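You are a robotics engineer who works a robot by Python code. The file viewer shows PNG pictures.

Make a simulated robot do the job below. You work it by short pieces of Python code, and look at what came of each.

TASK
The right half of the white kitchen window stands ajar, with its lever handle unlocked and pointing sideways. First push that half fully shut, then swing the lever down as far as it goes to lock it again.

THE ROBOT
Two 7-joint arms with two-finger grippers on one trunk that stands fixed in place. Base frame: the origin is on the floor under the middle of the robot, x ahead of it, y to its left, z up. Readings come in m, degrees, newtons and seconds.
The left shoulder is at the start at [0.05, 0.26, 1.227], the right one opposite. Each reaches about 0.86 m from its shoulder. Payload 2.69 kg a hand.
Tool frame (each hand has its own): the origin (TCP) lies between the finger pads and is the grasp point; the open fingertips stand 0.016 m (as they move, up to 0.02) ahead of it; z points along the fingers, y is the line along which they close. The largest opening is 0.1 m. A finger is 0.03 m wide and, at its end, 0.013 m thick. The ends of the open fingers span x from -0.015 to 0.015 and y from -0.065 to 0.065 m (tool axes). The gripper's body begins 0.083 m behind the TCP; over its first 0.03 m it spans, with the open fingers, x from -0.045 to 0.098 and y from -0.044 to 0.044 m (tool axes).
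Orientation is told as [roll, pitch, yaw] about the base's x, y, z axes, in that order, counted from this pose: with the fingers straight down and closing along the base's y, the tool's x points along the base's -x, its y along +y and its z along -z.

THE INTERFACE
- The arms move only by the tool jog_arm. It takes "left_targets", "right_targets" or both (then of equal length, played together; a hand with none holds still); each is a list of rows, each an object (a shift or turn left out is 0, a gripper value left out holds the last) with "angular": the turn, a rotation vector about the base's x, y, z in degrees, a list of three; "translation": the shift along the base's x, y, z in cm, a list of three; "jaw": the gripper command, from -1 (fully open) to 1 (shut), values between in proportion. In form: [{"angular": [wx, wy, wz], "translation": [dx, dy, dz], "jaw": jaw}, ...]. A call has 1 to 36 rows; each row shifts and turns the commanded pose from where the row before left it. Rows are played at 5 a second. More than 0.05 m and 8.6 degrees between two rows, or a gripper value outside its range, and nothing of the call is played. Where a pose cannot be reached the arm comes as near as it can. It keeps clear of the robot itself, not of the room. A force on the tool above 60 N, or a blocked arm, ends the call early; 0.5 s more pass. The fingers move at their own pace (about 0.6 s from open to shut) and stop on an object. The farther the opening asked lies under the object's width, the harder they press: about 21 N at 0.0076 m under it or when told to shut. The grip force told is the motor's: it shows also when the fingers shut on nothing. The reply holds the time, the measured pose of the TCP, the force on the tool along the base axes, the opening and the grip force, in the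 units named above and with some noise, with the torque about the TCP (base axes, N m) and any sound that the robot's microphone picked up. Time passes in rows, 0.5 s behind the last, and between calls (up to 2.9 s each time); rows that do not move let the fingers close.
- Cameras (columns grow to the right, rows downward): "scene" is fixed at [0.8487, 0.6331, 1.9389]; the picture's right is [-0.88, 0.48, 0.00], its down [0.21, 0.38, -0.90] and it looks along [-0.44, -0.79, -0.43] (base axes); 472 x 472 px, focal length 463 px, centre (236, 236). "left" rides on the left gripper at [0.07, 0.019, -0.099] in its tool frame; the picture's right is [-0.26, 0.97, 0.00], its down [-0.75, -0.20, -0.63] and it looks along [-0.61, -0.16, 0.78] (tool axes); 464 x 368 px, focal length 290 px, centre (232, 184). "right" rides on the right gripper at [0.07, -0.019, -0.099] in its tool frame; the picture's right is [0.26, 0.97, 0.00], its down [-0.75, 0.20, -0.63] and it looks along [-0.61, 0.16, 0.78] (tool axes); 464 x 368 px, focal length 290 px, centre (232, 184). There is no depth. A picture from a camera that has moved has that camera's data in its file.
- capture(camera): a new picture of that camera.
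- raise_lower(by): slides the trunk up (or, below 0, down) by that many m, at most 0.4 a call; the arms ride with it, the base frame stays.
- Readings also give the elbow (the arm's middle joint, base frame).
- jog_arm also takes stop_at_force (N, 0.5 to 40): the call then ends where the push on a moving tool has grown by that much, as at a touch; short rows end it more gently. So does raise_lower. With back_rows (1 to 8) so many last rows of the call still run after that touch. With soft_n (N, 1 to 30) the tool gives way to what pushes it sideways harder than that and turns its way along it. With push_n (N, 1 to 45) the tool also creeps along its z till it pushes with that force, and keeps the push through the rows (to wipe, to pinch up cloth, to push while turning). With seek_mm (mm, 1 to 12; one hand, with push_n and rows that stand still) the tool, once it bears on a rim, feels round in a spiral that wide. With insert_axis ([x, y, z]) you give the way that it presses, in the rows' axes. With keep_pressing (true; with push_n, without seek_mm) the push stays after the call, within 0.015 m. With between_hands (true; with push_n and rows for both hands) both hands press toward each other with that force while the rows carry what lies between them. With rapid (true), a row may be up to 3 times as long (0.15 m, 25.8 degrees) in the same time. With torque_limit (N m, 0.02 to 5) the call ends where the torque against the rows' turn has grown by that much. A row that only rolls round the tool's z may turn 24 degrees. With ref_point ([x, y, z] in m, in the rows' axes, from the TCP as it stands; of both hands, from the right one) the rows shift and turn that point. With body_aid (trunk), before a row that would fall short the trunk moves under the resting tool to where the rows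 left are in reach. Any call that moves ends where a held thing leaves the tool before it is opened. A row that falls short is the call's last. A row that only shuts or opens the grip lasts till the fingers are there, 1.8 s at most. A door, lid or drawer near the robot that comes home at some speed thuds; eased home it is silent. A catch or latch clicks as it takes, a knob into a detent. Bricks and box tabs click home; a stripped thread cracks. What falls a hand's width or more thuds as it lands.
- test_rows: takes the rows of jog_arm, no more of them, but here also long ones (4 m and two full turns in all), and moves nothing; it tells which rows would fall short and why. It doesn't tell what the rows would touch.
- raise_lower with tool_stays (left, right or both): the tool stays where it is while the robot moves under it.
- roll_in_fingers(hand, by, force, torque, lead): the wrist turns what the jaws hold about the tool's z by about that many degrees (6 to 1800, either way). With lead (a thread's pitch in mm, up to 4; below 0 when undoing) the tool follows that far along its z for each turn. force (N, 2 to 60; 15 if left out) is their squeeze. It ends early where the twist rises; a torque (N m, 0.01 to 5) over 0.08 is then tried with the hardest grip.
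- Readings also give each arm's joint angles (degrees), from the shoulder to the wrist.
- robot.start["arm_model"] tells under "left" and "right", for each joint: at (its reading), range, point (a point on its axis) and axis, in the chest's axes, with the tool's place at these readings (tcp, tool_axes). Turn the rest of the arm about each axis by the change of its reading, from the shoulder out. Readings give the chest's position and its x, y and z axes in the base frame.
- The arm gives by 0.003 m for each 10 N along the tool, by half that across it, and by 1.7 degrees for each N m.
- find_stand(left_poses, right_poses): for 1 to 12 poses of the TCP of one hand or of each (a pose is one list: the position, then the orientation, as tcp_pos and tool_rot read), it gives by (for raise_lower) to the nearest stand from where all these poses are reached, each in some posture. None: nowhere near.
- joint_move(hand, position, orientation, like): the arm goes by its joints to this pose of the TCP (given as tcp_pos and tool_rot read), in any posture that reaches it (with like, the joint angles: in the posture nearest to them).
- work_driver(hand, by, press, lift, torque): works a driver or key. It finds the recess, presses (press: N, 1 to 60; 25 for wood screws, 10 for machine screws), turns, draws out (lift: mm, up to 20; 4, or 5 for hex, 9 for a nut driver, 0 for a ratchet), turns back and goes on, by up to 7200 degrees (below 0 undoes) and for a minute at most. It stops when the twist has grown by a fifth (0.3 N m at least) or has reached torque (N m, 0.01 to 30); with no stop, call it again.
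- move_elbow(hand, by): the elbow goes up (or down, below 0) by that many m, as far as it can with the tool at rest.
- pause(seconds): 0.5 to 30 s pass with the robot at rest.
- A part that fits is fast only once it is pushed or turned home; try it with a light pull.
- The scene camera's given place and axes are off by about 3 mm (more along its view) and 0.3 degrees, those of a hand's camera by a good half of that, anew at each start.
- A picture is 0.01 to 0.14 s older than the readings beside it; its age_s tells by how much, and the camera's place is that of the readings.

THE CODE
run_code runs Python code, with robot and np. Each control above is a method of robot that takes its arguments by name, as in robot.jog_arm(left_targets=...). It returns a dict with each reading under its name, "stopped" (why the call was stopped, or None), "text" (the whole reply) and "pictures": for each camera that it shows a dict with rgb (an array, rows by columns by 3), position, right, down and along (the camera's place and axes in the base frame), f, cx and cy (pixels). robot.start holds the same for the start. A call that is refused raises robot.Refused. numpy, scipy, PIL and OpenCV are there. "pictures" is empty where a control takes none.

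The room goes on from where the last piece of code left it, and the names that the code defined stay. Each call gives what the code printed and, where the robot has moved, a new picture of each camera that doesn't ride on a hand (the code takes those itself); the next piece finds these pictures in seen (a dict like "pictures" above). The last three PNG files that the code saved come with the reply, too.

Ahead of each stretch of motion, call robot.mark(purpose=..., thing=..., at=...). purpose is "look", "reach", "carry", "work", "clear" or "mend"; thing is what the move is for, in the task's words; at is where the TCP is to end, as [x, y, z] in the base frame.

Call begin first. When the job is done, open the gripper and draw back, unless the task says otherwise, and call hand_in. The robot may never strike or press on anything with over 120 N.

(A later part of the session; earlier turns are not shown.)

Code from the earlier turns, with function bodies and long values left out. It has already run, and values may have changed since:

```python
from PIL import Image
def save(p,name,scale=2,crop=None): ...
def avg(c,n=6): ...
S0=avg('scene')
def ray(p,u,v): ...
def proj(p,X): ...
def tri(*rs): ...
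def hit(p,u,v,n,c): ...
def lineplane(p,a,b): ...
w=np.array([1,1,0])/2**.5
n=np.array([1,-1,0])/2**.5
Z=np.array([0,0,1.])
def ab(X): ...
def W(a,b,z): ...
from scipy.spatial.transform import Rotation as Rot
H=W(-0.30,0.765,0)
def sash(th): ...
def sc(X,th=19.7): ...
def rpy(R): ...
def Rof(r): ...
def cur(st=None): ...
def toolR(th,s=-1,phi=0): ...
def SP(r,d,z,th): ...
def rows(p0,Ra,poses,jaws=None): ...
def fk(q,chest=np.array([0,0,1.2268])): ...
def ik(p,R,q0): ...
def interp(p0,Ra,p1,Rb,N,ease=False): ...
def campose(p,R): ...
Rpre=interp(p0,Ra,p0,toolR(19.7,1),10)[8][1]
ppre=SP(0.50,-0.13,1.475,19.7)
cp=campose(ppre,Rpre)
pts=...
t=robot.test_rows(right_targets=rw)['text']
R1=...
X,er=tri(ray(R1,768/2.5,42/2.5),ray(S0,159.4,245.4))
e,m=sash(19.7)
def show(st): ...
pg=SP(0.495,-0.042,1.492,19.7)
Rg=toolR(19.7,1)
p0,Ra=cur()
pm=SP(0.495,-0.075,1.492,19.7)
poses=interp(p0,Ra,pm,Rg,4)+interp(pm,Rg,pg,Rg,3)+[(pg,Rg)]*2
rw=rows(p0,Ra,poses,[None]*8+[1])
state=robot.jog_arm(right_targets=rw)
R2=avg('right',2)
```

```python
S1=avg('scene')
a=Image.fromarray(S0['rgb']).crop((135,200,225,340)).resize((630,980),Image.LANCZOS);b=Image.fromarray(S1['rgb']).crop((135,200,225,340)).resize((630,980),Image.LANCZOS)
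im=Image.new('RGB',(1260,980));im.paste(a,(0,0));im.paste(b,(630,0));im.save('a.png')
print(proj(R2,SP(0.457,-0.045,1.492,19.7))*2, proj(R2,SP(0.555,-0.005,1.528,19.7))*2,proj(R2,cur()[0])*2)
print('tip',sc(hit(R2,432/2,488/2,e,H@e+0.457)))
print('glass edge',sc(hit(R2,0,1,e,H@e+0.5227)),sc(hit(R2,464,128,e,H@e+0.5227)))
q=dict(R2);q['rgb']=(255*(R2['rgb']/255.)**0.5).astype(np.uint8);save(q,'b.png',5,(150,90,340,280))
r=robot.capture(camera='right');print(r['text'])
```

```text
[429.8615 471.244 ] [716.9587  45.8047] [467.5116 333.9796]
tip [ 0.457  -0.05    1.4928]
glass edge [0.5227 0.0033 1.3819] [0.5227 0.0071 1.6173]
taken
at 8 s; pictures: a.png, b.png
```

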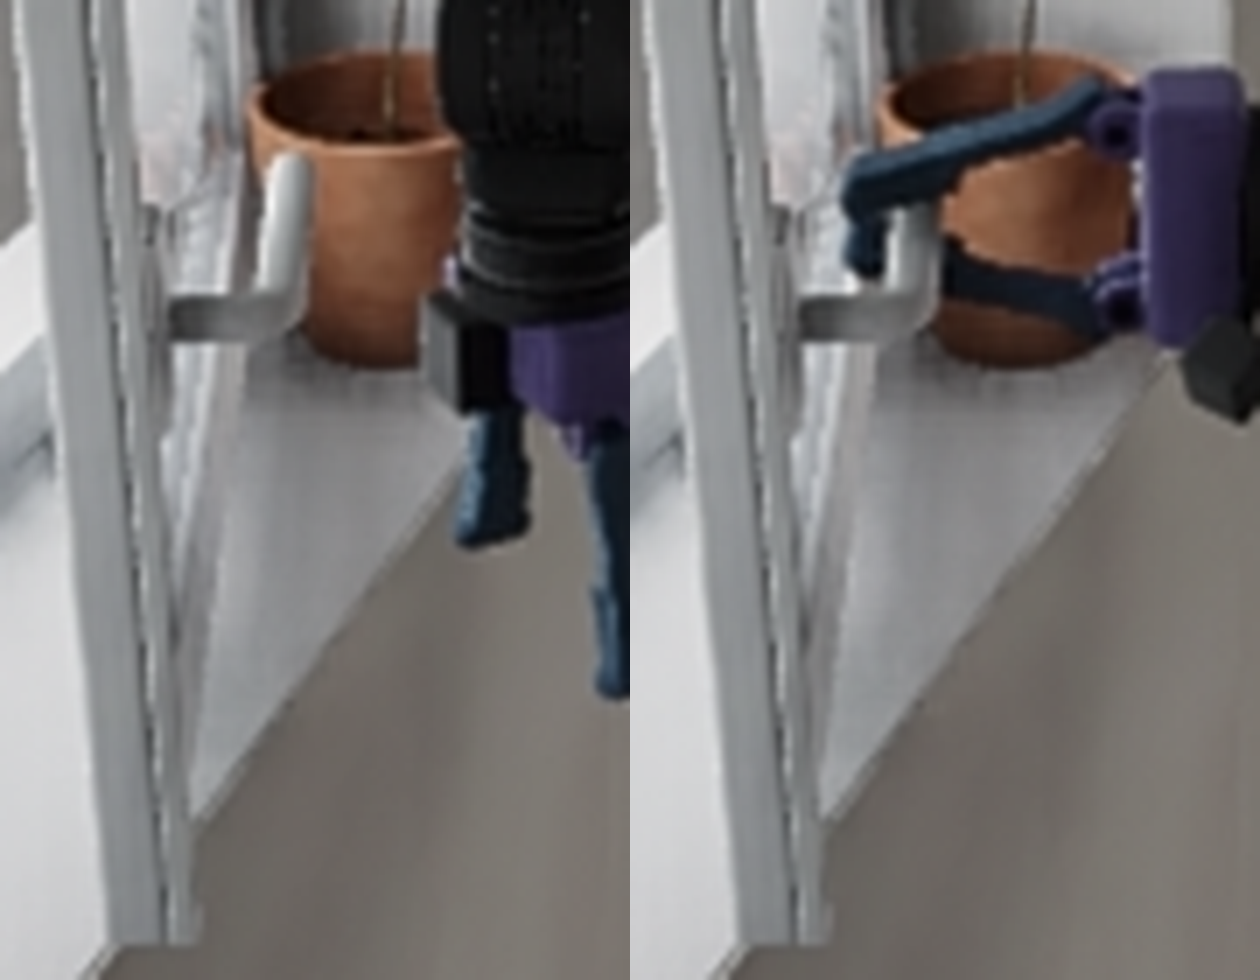

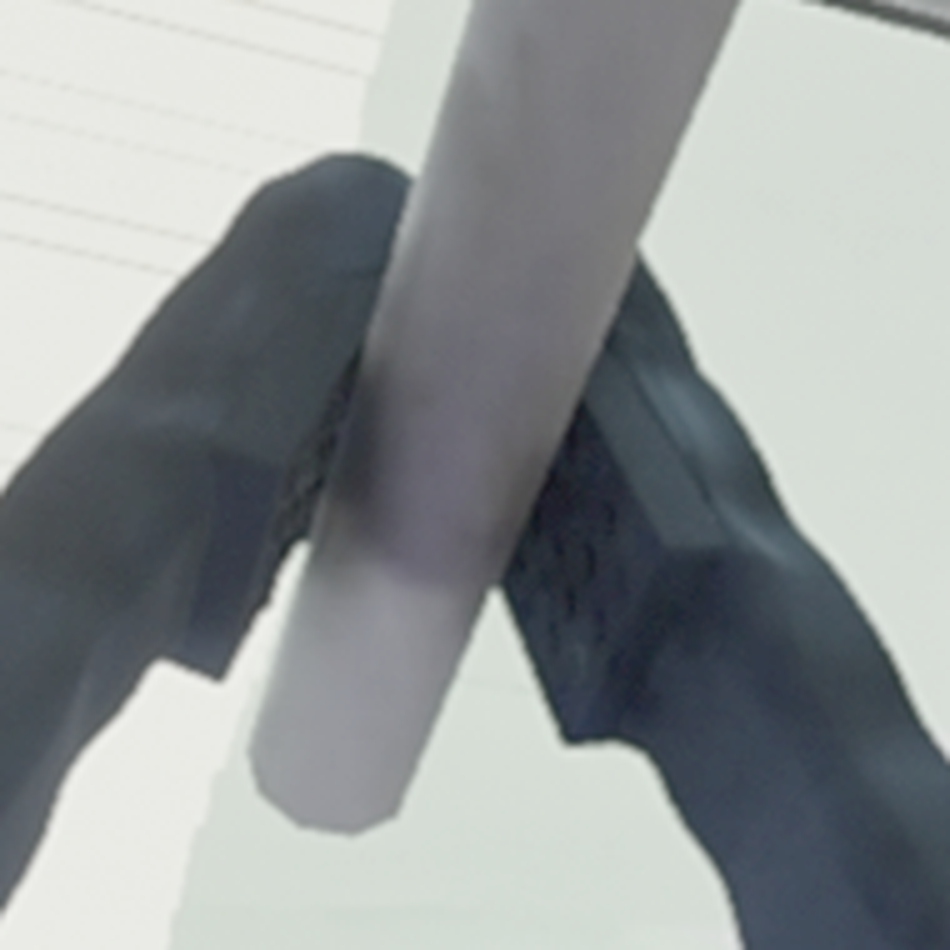

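```python
N=18
ts=np.linspace(0,1,N+1)[1:];ts=0.3*ts+0.7*(3*ts**2-2*ts**3)
ths=19.7+(2.5-19.7)*ts
poses=[(SP(0.495,-0.042,1.492,t),toolR(t,1)) for t in ths]
robot.mark(purpose='work',thing='right half of the window (push shut)',at=SP(0.495,-0.042,1.492,0).tolist())
state=robot.jog_arm(right_targets=rows(pg,Rg,poses));show(state)
cmd=poses[-1]
R3=avg('right',2);save(R3,'a.png',2);S2=avg('scene',3);save(S2,'b.png',4,(0,130,236,380))
print(sc(cur()[0],2.5),ab(np.array(state['right_force'])))
```

```text
stopped None
time: 11.9
right_tcp_pos: [0.6345, -0.3622, 1.4906]
right_tool_rot: [89.9, -0.1, -132.6]
right_force: [-2.8, -4.7, -8.9]
right_moment: [-0.11, -0.02, -0.17]
right_finger_gap: 0.0029
right_grip_force: 18.5
right_joint angles: [135.5, 35.0, -111.7, 84.5, -144.3, 88.3, -10.2]
right_elbow: [0.2523, -0.4356, 1.4239]
right joints allow a turn about the tool's z of: [190.0, -170.0]
trunk travel left (down, up): [-0.285, 0.037]
chest position: [0.0002, -0.0016, 1.2284]
[ 0.4947 -0.0387  1.4906] [-5.3033  1.3435 -8.9   ]
at 12 s; pictures: scene, a.png, b.png
```

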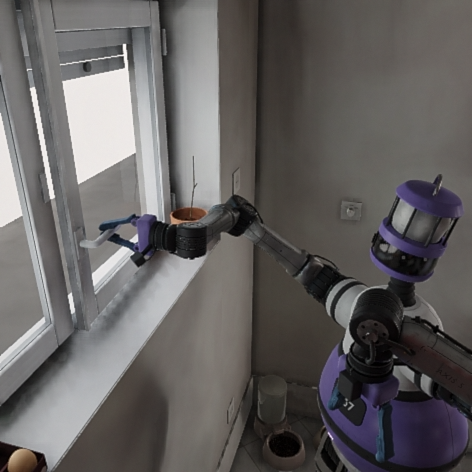

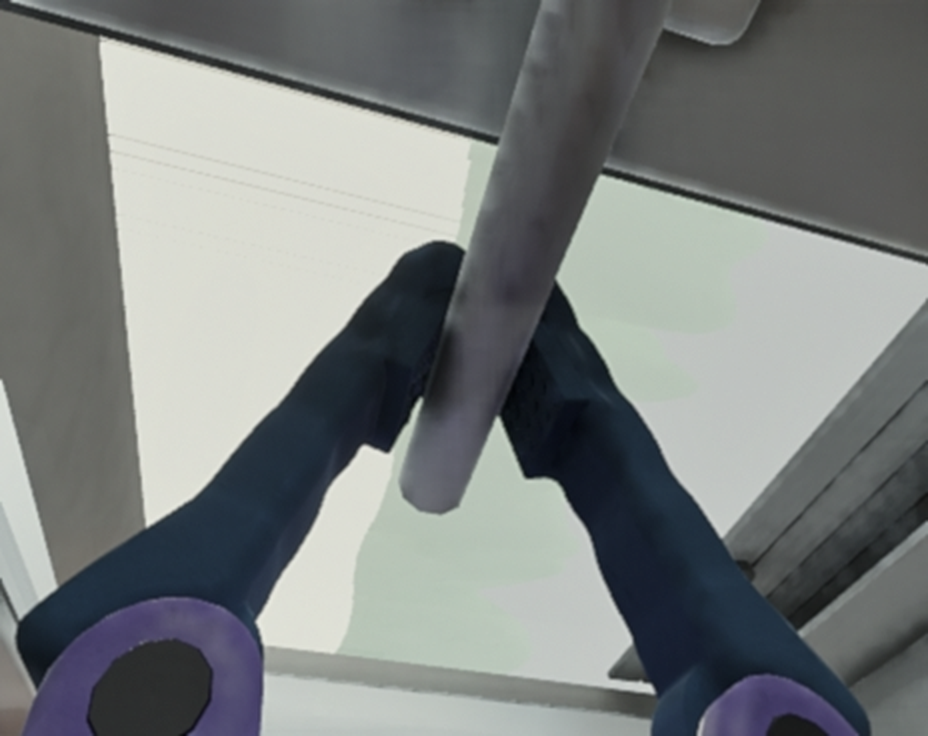

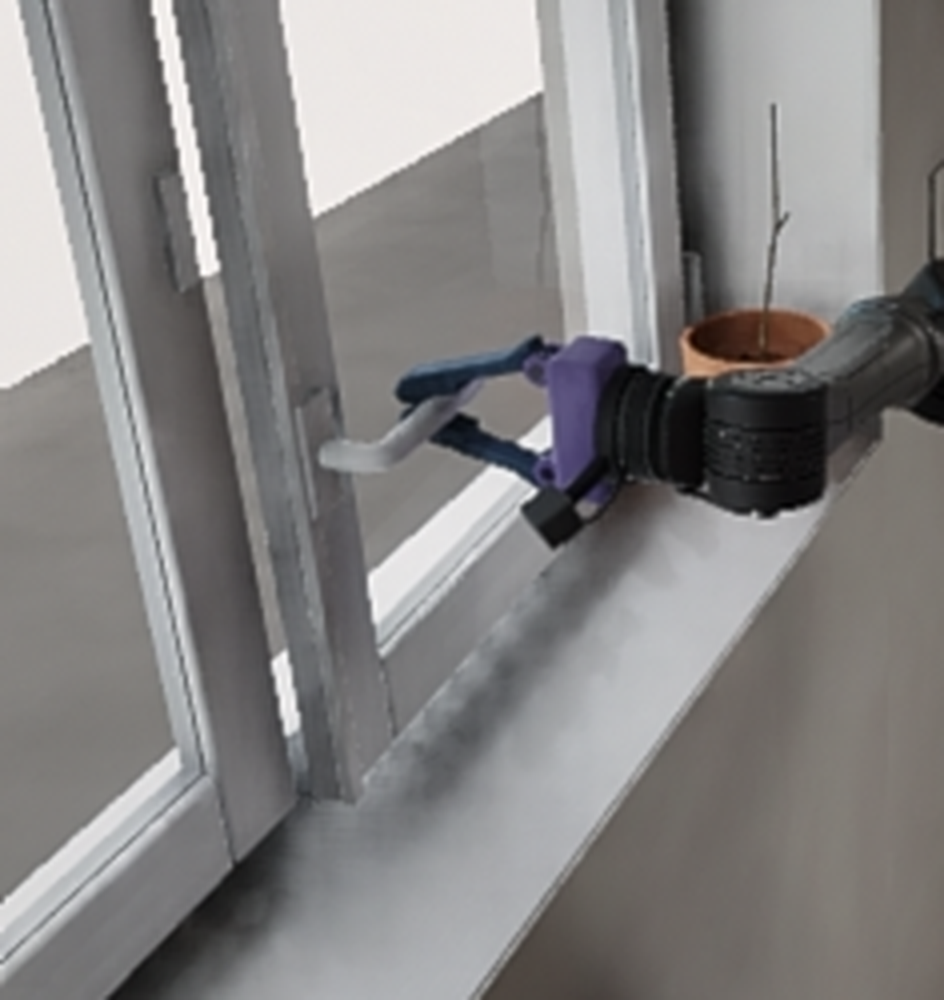

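```python
ths=np.linspace(2.5,-1.2,13)[1:]
poses=[(SP(0.4943,-0.042,1.491,t),toolR(max(t,0),1)) for t in ths]
state=robot.jog_arm(right_targets=rows(*cmd,poses),stop_at_force=15);show(state)
R4=avg('right',2);save(R4,'a.png',2);S3=avg('scene',3);save(S3,'b.png',4,(0,130,236,380))
print(sc(cur()[0],0),ab(np.array(state['right_force'])))
```

```text
stopped stopped in row 12 (right hand): the force on the tool changed by as much as was asked; the commanded pose now lies on the row's line, as far along as the tool got
time: 14.9
right_tcp_pos: [0.6515, -0.3773, 1.4908]
right_tool_rot: [90.0, -0.1, -134.6]
right_force: [-6.0, -0.5, -3.5]
right_moment: [-0.06, -0.01, 0.13]
right_finger_gap: 0.0029
right_grip_force: 18.2
right_joint angles: [133.7, 33.5, -112.3, 79.1, -145.4, 86.4, -10.8]
right_elbow: [0.2583, -0.4238, 1.4153]
right joints allow a turn about the tool's z of: [190.0, -170.0]
trunk travel left (down, up): [-0.286, 0.037]
chest position: [-0.0006, -0.0013, 1.227]
heard: click
stopped in row 12 (right hand): the force on the tool changed by as much as was asked; the commanded pose now lies on the row's line, as far along as the tool got
[ 0.4939 -0.0375  1.4908] [-4.5962 -3.8891 -3.5   ]
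at 15 s; pictures: scene, a.png, b.png
```

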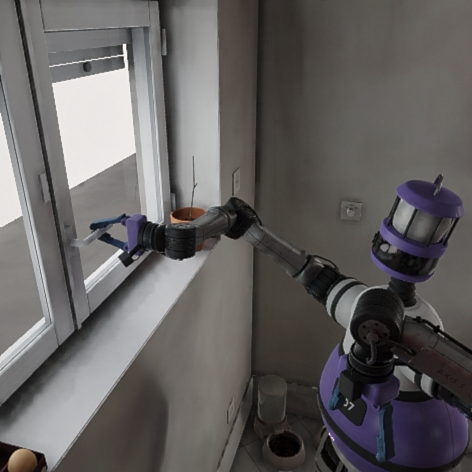

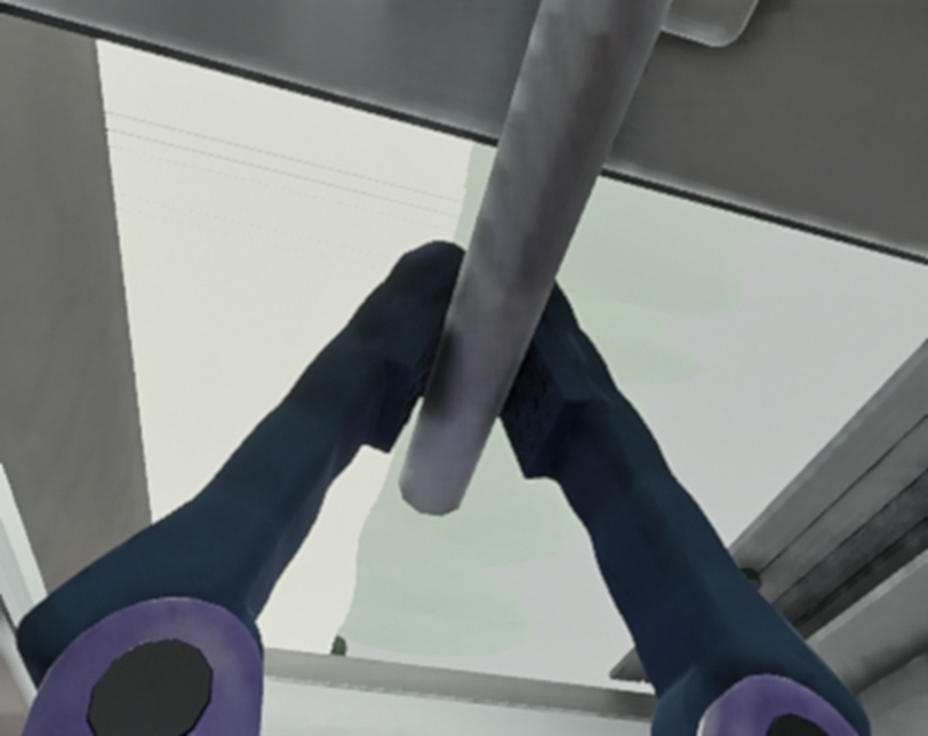

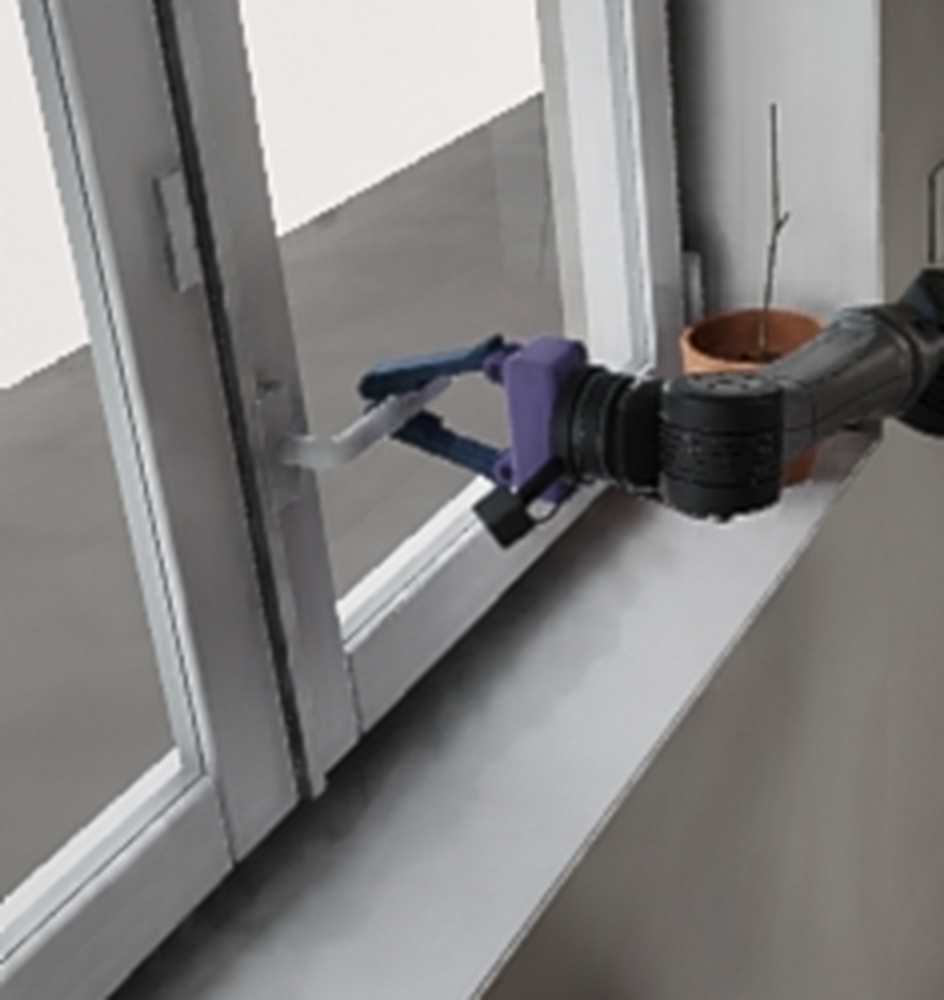

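```python
print([ab(hit(S3,u/4,130+v/4,Z,1.261)) for u,v in((233,866),(298,800),(360,738),(500,597))])
p0,Ra=cur()
piv=p0+0.0745*w; piv[2]=1.491
def lev(f,push=0.001):
    Q=Rot.from_rotvec(n*np.radians(f)).as_matrix(); return piv+Q@(p0-piv)+push*n,Q@Ra
fs=np.linspace(0,84,22)[1:]
rw=rows(p0,Ra,[lev(f) for f in fs])
t=robot.test_rows(right_targets=rows(p0,Ra,[lev(f) for f in np.linspace(0,98,15)[1:]]))['text'];print(t)
if 'every row' in t:
    robot.mark(purpose='work',thing='lever handle (swing down to lock)',at=lev(90)[0].tolist())
    state=robot.jog_arm(right_targets=rw,stop_at_force=28);show(state)
    R5=avg('right',2);save(R5,'a.png',2);S4=avg('scene',3);save(S4,'b.png',4,(0,130,236,380))
    print(sc(cur()[0],0),ab(np.array(state['right_force'])),ab(np.array(state['right_moment'])),ab(Rot.from_matrix(cur()[1]@Ra.T).as_rotvec(degrees=True)))
```

```text
[array([0.3541, 0.7727, 1.261 ]), array([0.2907, 0.7727, 1.261 ]), array([0.2246, 0.7721, 1.261 ]), array([0.0457, 0.7713, 1.261 ])]
every row is in reach
stopped None
time: 19.9
right_tcp_pos: [0.7009, -0.3294, 1.4164]
right_tool_rot: [92.1, 84.4, -133.0]
right_force: [-5.4, -1.3, -4.5]
right_moment: [0.15, -0.09, 0.01]
right_finger_gap: 0.0026
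right_grip_force: 18.5
right_joint angles: [122.4, 26.2, -110.5, 73.9, -151.3, 88.4, 80.7]
right_elbow: [0.3136, -0.3886, 1.3832]
right joints allow a turn about the tool's z of: [100.0, -260.0]
trunk travel left (down, up): [-0.286, 0.037]
chest position: [-0.0001, -0.0014, 1.2275]
[ 0.5627 -0.0365  1.4164] [-4.7376 -2.8991 -4.5   ] [0.0424 0.1697 0.01  ] [ 0.0623 84.5038 -0.2467]
at 20 s; pictures: scene, a.png, b.png
```

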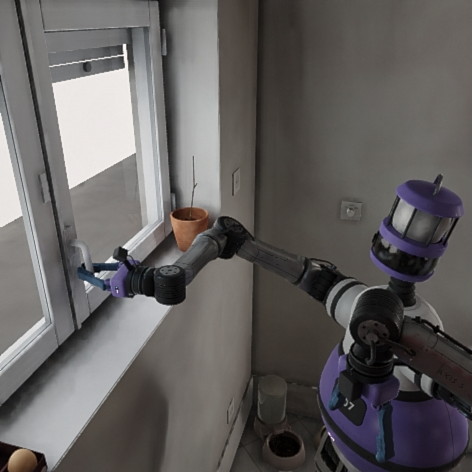

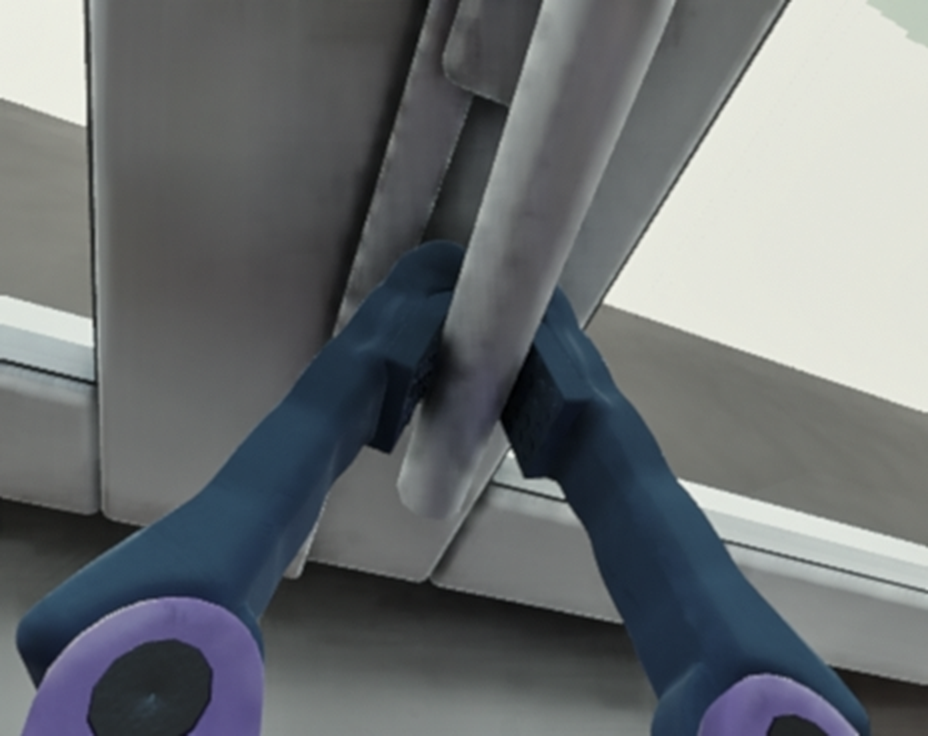

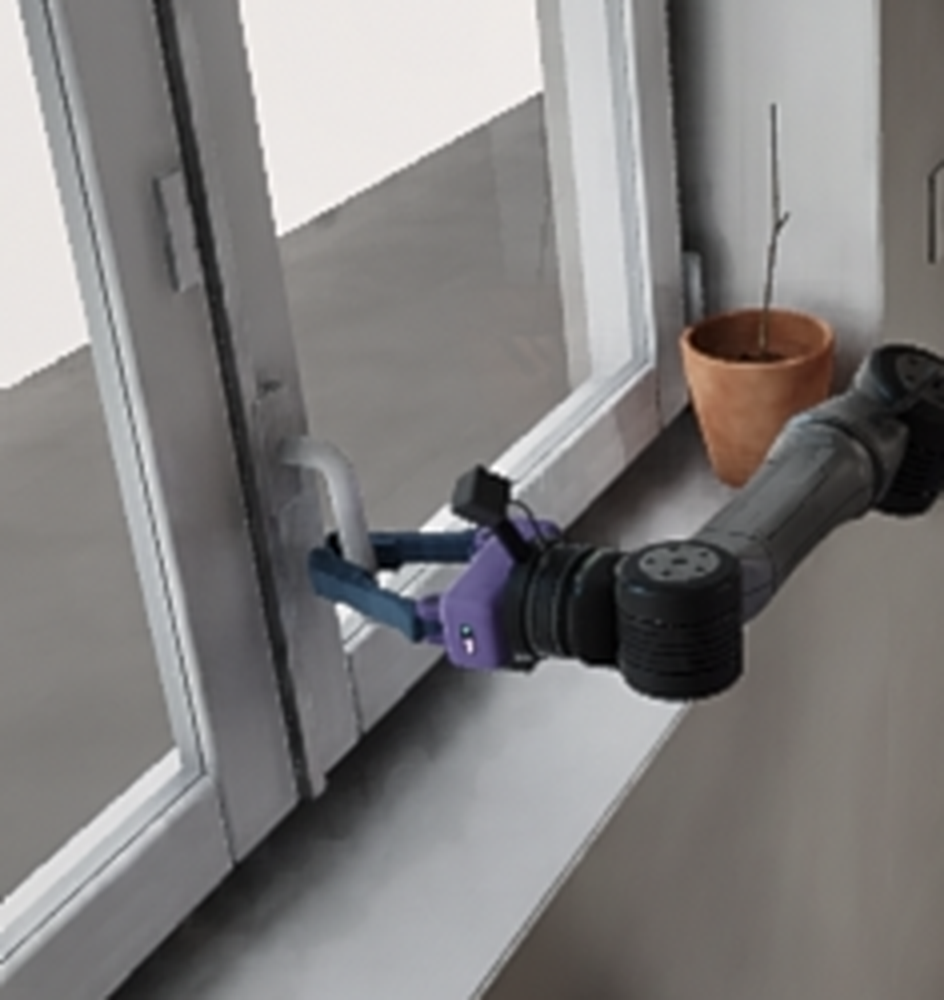

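```python
rw=rows(*lev(84),[lev(f) for f in np.linspace(84,99,11)[1:]])
state=robot.jog_arm(right_targets=rw,stop_at_force=12);show(state)
R6=avg('right',2);save(R6,'a.png',2);S5=avg('scene',3);save(S5,'b.png',4,(0,130,236,380))
print(sc(cur()[0],0),ab(np.array(state['right_force'])),ab(np.array(state['right_moment'])),ab(Rot.from_matrix(cur()[1]@Ra.T).as_rotvec(degrees=True)))
```

```text
stopped stopped in row 8 (right hand): the force on the tool changed by as much as was asked; the commanded pose now lies on the row's line, as far along as the tool got
time: 22.0
right_tcp_pos: [0.7057, -0.3249, 1.4159]
right_tool_rot: [-99.1, 88.0, 35.5]
right_force: [-4.7, -4.4, 0.2]
right_moment: [-0.27, 0.23, 0.08]
right_finger_gap: 0.0028
right_grip_force: 18.4
right_joint angles: [123.2, 24.1, -112.8, 71.5, -149.5, 87.4, 89.3]
right_elbow: [0.3107, -0.3804, 1.3885]
right joints allow a turn about the tool's z of: [90.0, -270.0]
trunk travel left (down, up): [-0.285, 0.037]
chest position: [-0.0007, -0.0017, 1.2269]
heard: click
stopped in row 8 (right hand): the force on the tool changed by as much as was asked; the commanded pose now lies on the row's line, as far along as the tool got
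[ 0.5693 -0.0363  1.4159] [-6.4347 -0.2121  0.2   ] [-0.0283 -0.3536  0.08  ] [-0.2495 92.0747 -0.3701]
at 22 s; pictures: scene, a.png, b.png
```

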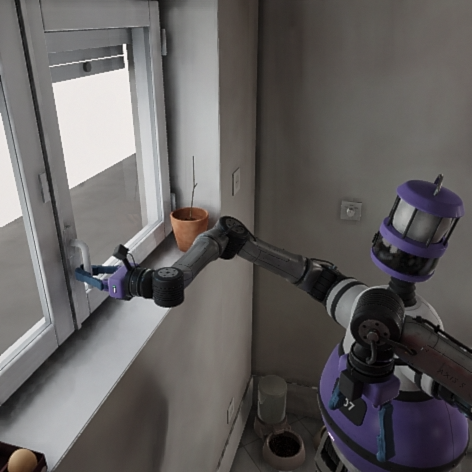

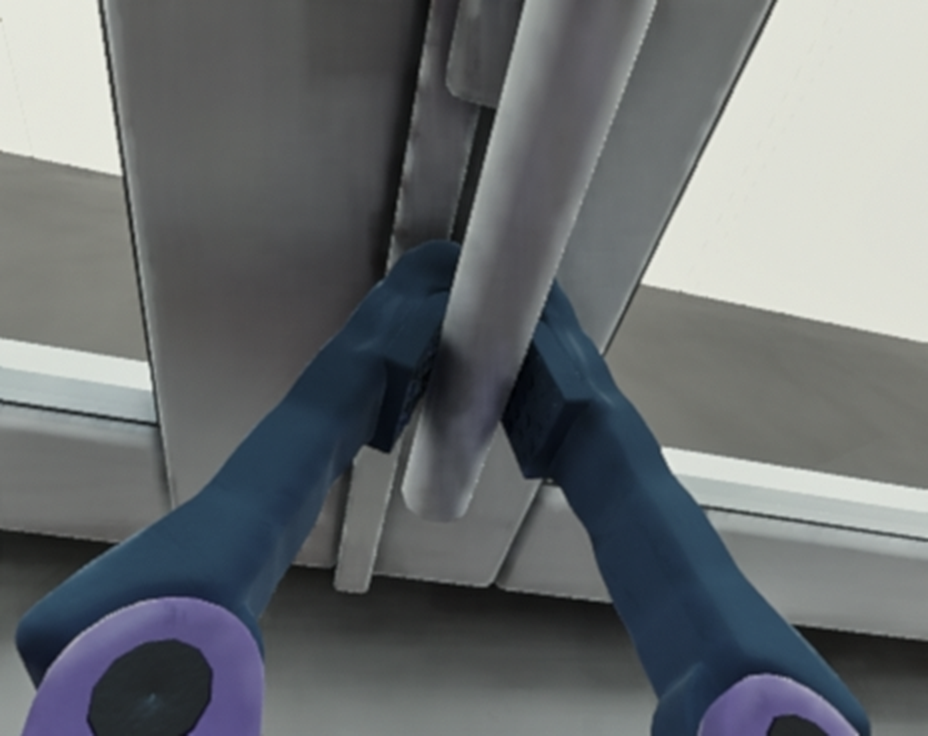

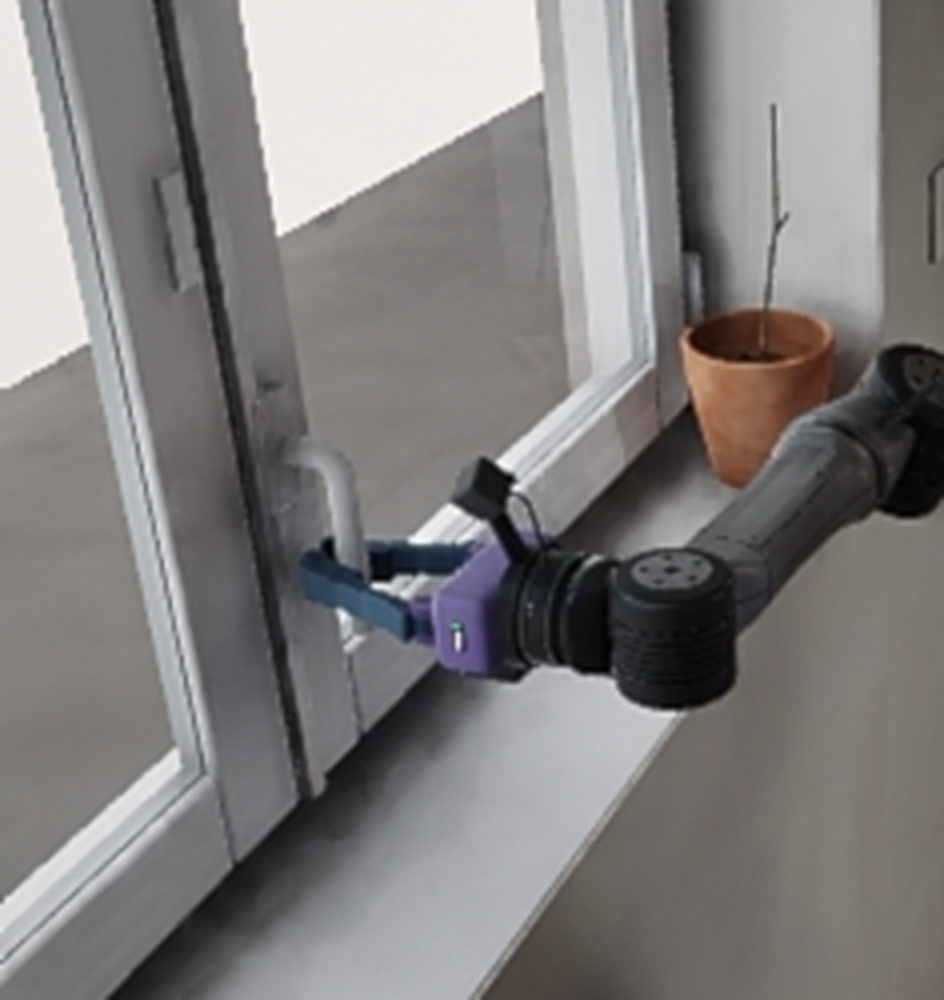

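```python
bb=H@n-0.043
A=ab(hit(R6,591/2,0,n,bb));B=ab(hit(R6,436/2,497/2,n,bb));ang=np.degrees(np.arctan2(B[0]-A[0],A[2]-B[2]));print(A,B,'past vertical',ang)
if abs(ang)<2.5:
    p1,Rb=cur()
    ds=[0,0.008,0.024,0.046,0.07,0.094,0.114,0.128,0.135]
    poses=[(p1-n*d,Rb) for d in ds]
    rw=rows(p1,Rb,poses,[-0.3,None,None,None,-0.6,-1,None,None,None])
    t=robot.test_rows(right_targets=rw)['text'];print(t)
    if 'every row' in t:
        robot.mark(purpose='clear',thing='lever handle of the window',at=poses[-1][0].tolist())
        state=robot.jog_arm(right_targets=rw);show(state)
        R7=avg('right',2);save(R7,'a.png',2);S6=avg('scene',3);save(S6,'b.png',4,(0,130,236,380))
```

```text
[0.2649 0.722  1.4795] [0.2647 0.722  1.3707] past vertical -0.08878749844335651
every row is in reach
stopped None
time: 26.3
right_tcp_pos: [0.6117, -0.2245, 1.4144]
right_tool_rot: [-94.1, 87.6, 40.8]
right_force: [0.6, 0.3, -0.6]
right_moment: [0.02, 0.03, -0.01]
right_finger_gap: 0.1001
right_grip_force: 0.0
right_joint angles: [135.0, 17.2, -118.7, 89.3, -135.1, 102.5, 101.1]
right_elbow: [0.282, -0.3423, 1.4463]
right joints allow a turn about the tool's z of: [90.0, -280.0]
trunk travel left (down, up): [-0.285, 0.037]
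chest position: [-0.0004, -0.0002, 1.2274]
at 26 s; pictures: scene, a.png, b.png
```

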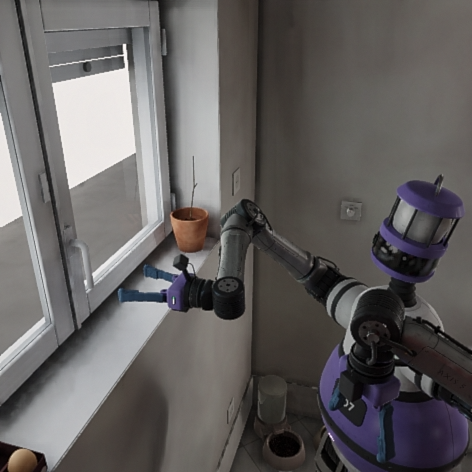

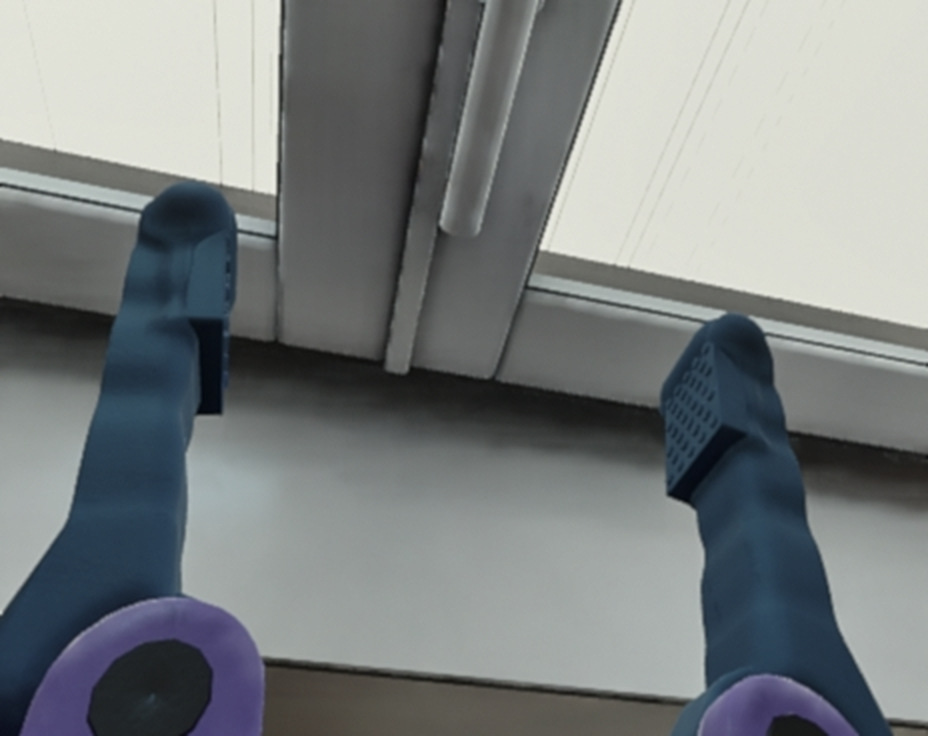

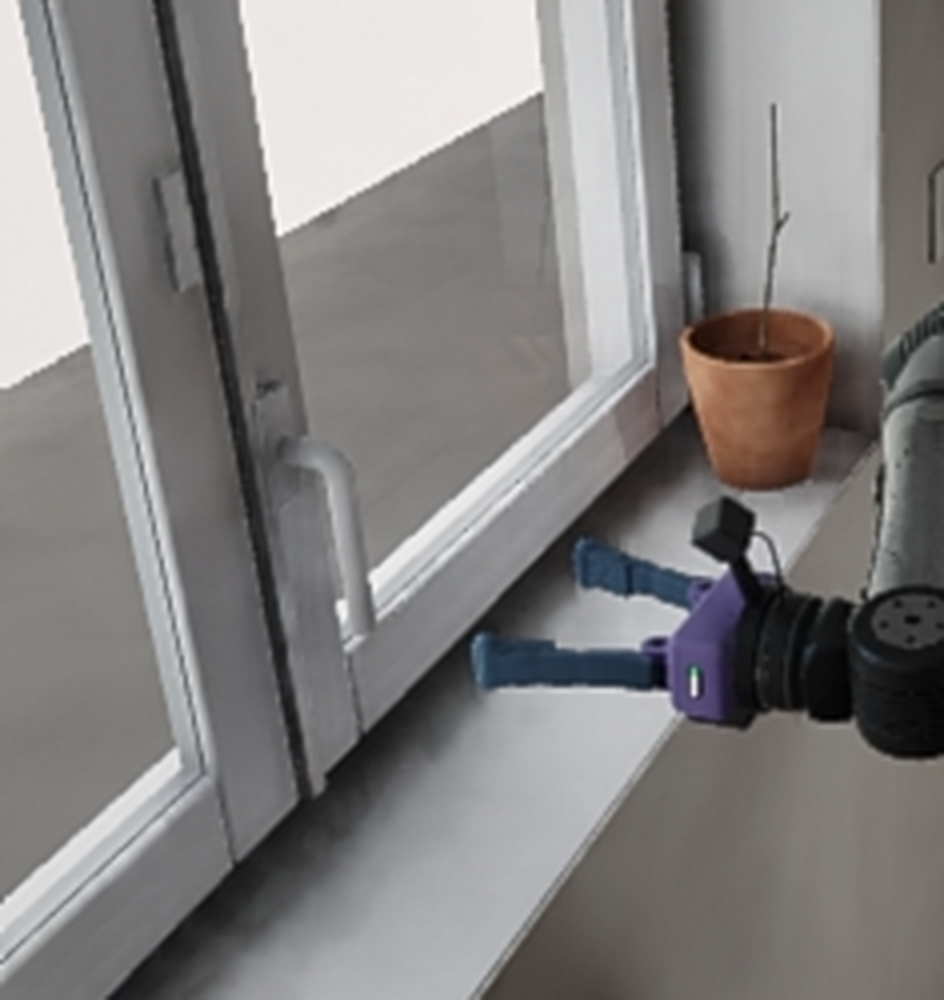

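Request:
hand_in()

```text
Handed in.
```

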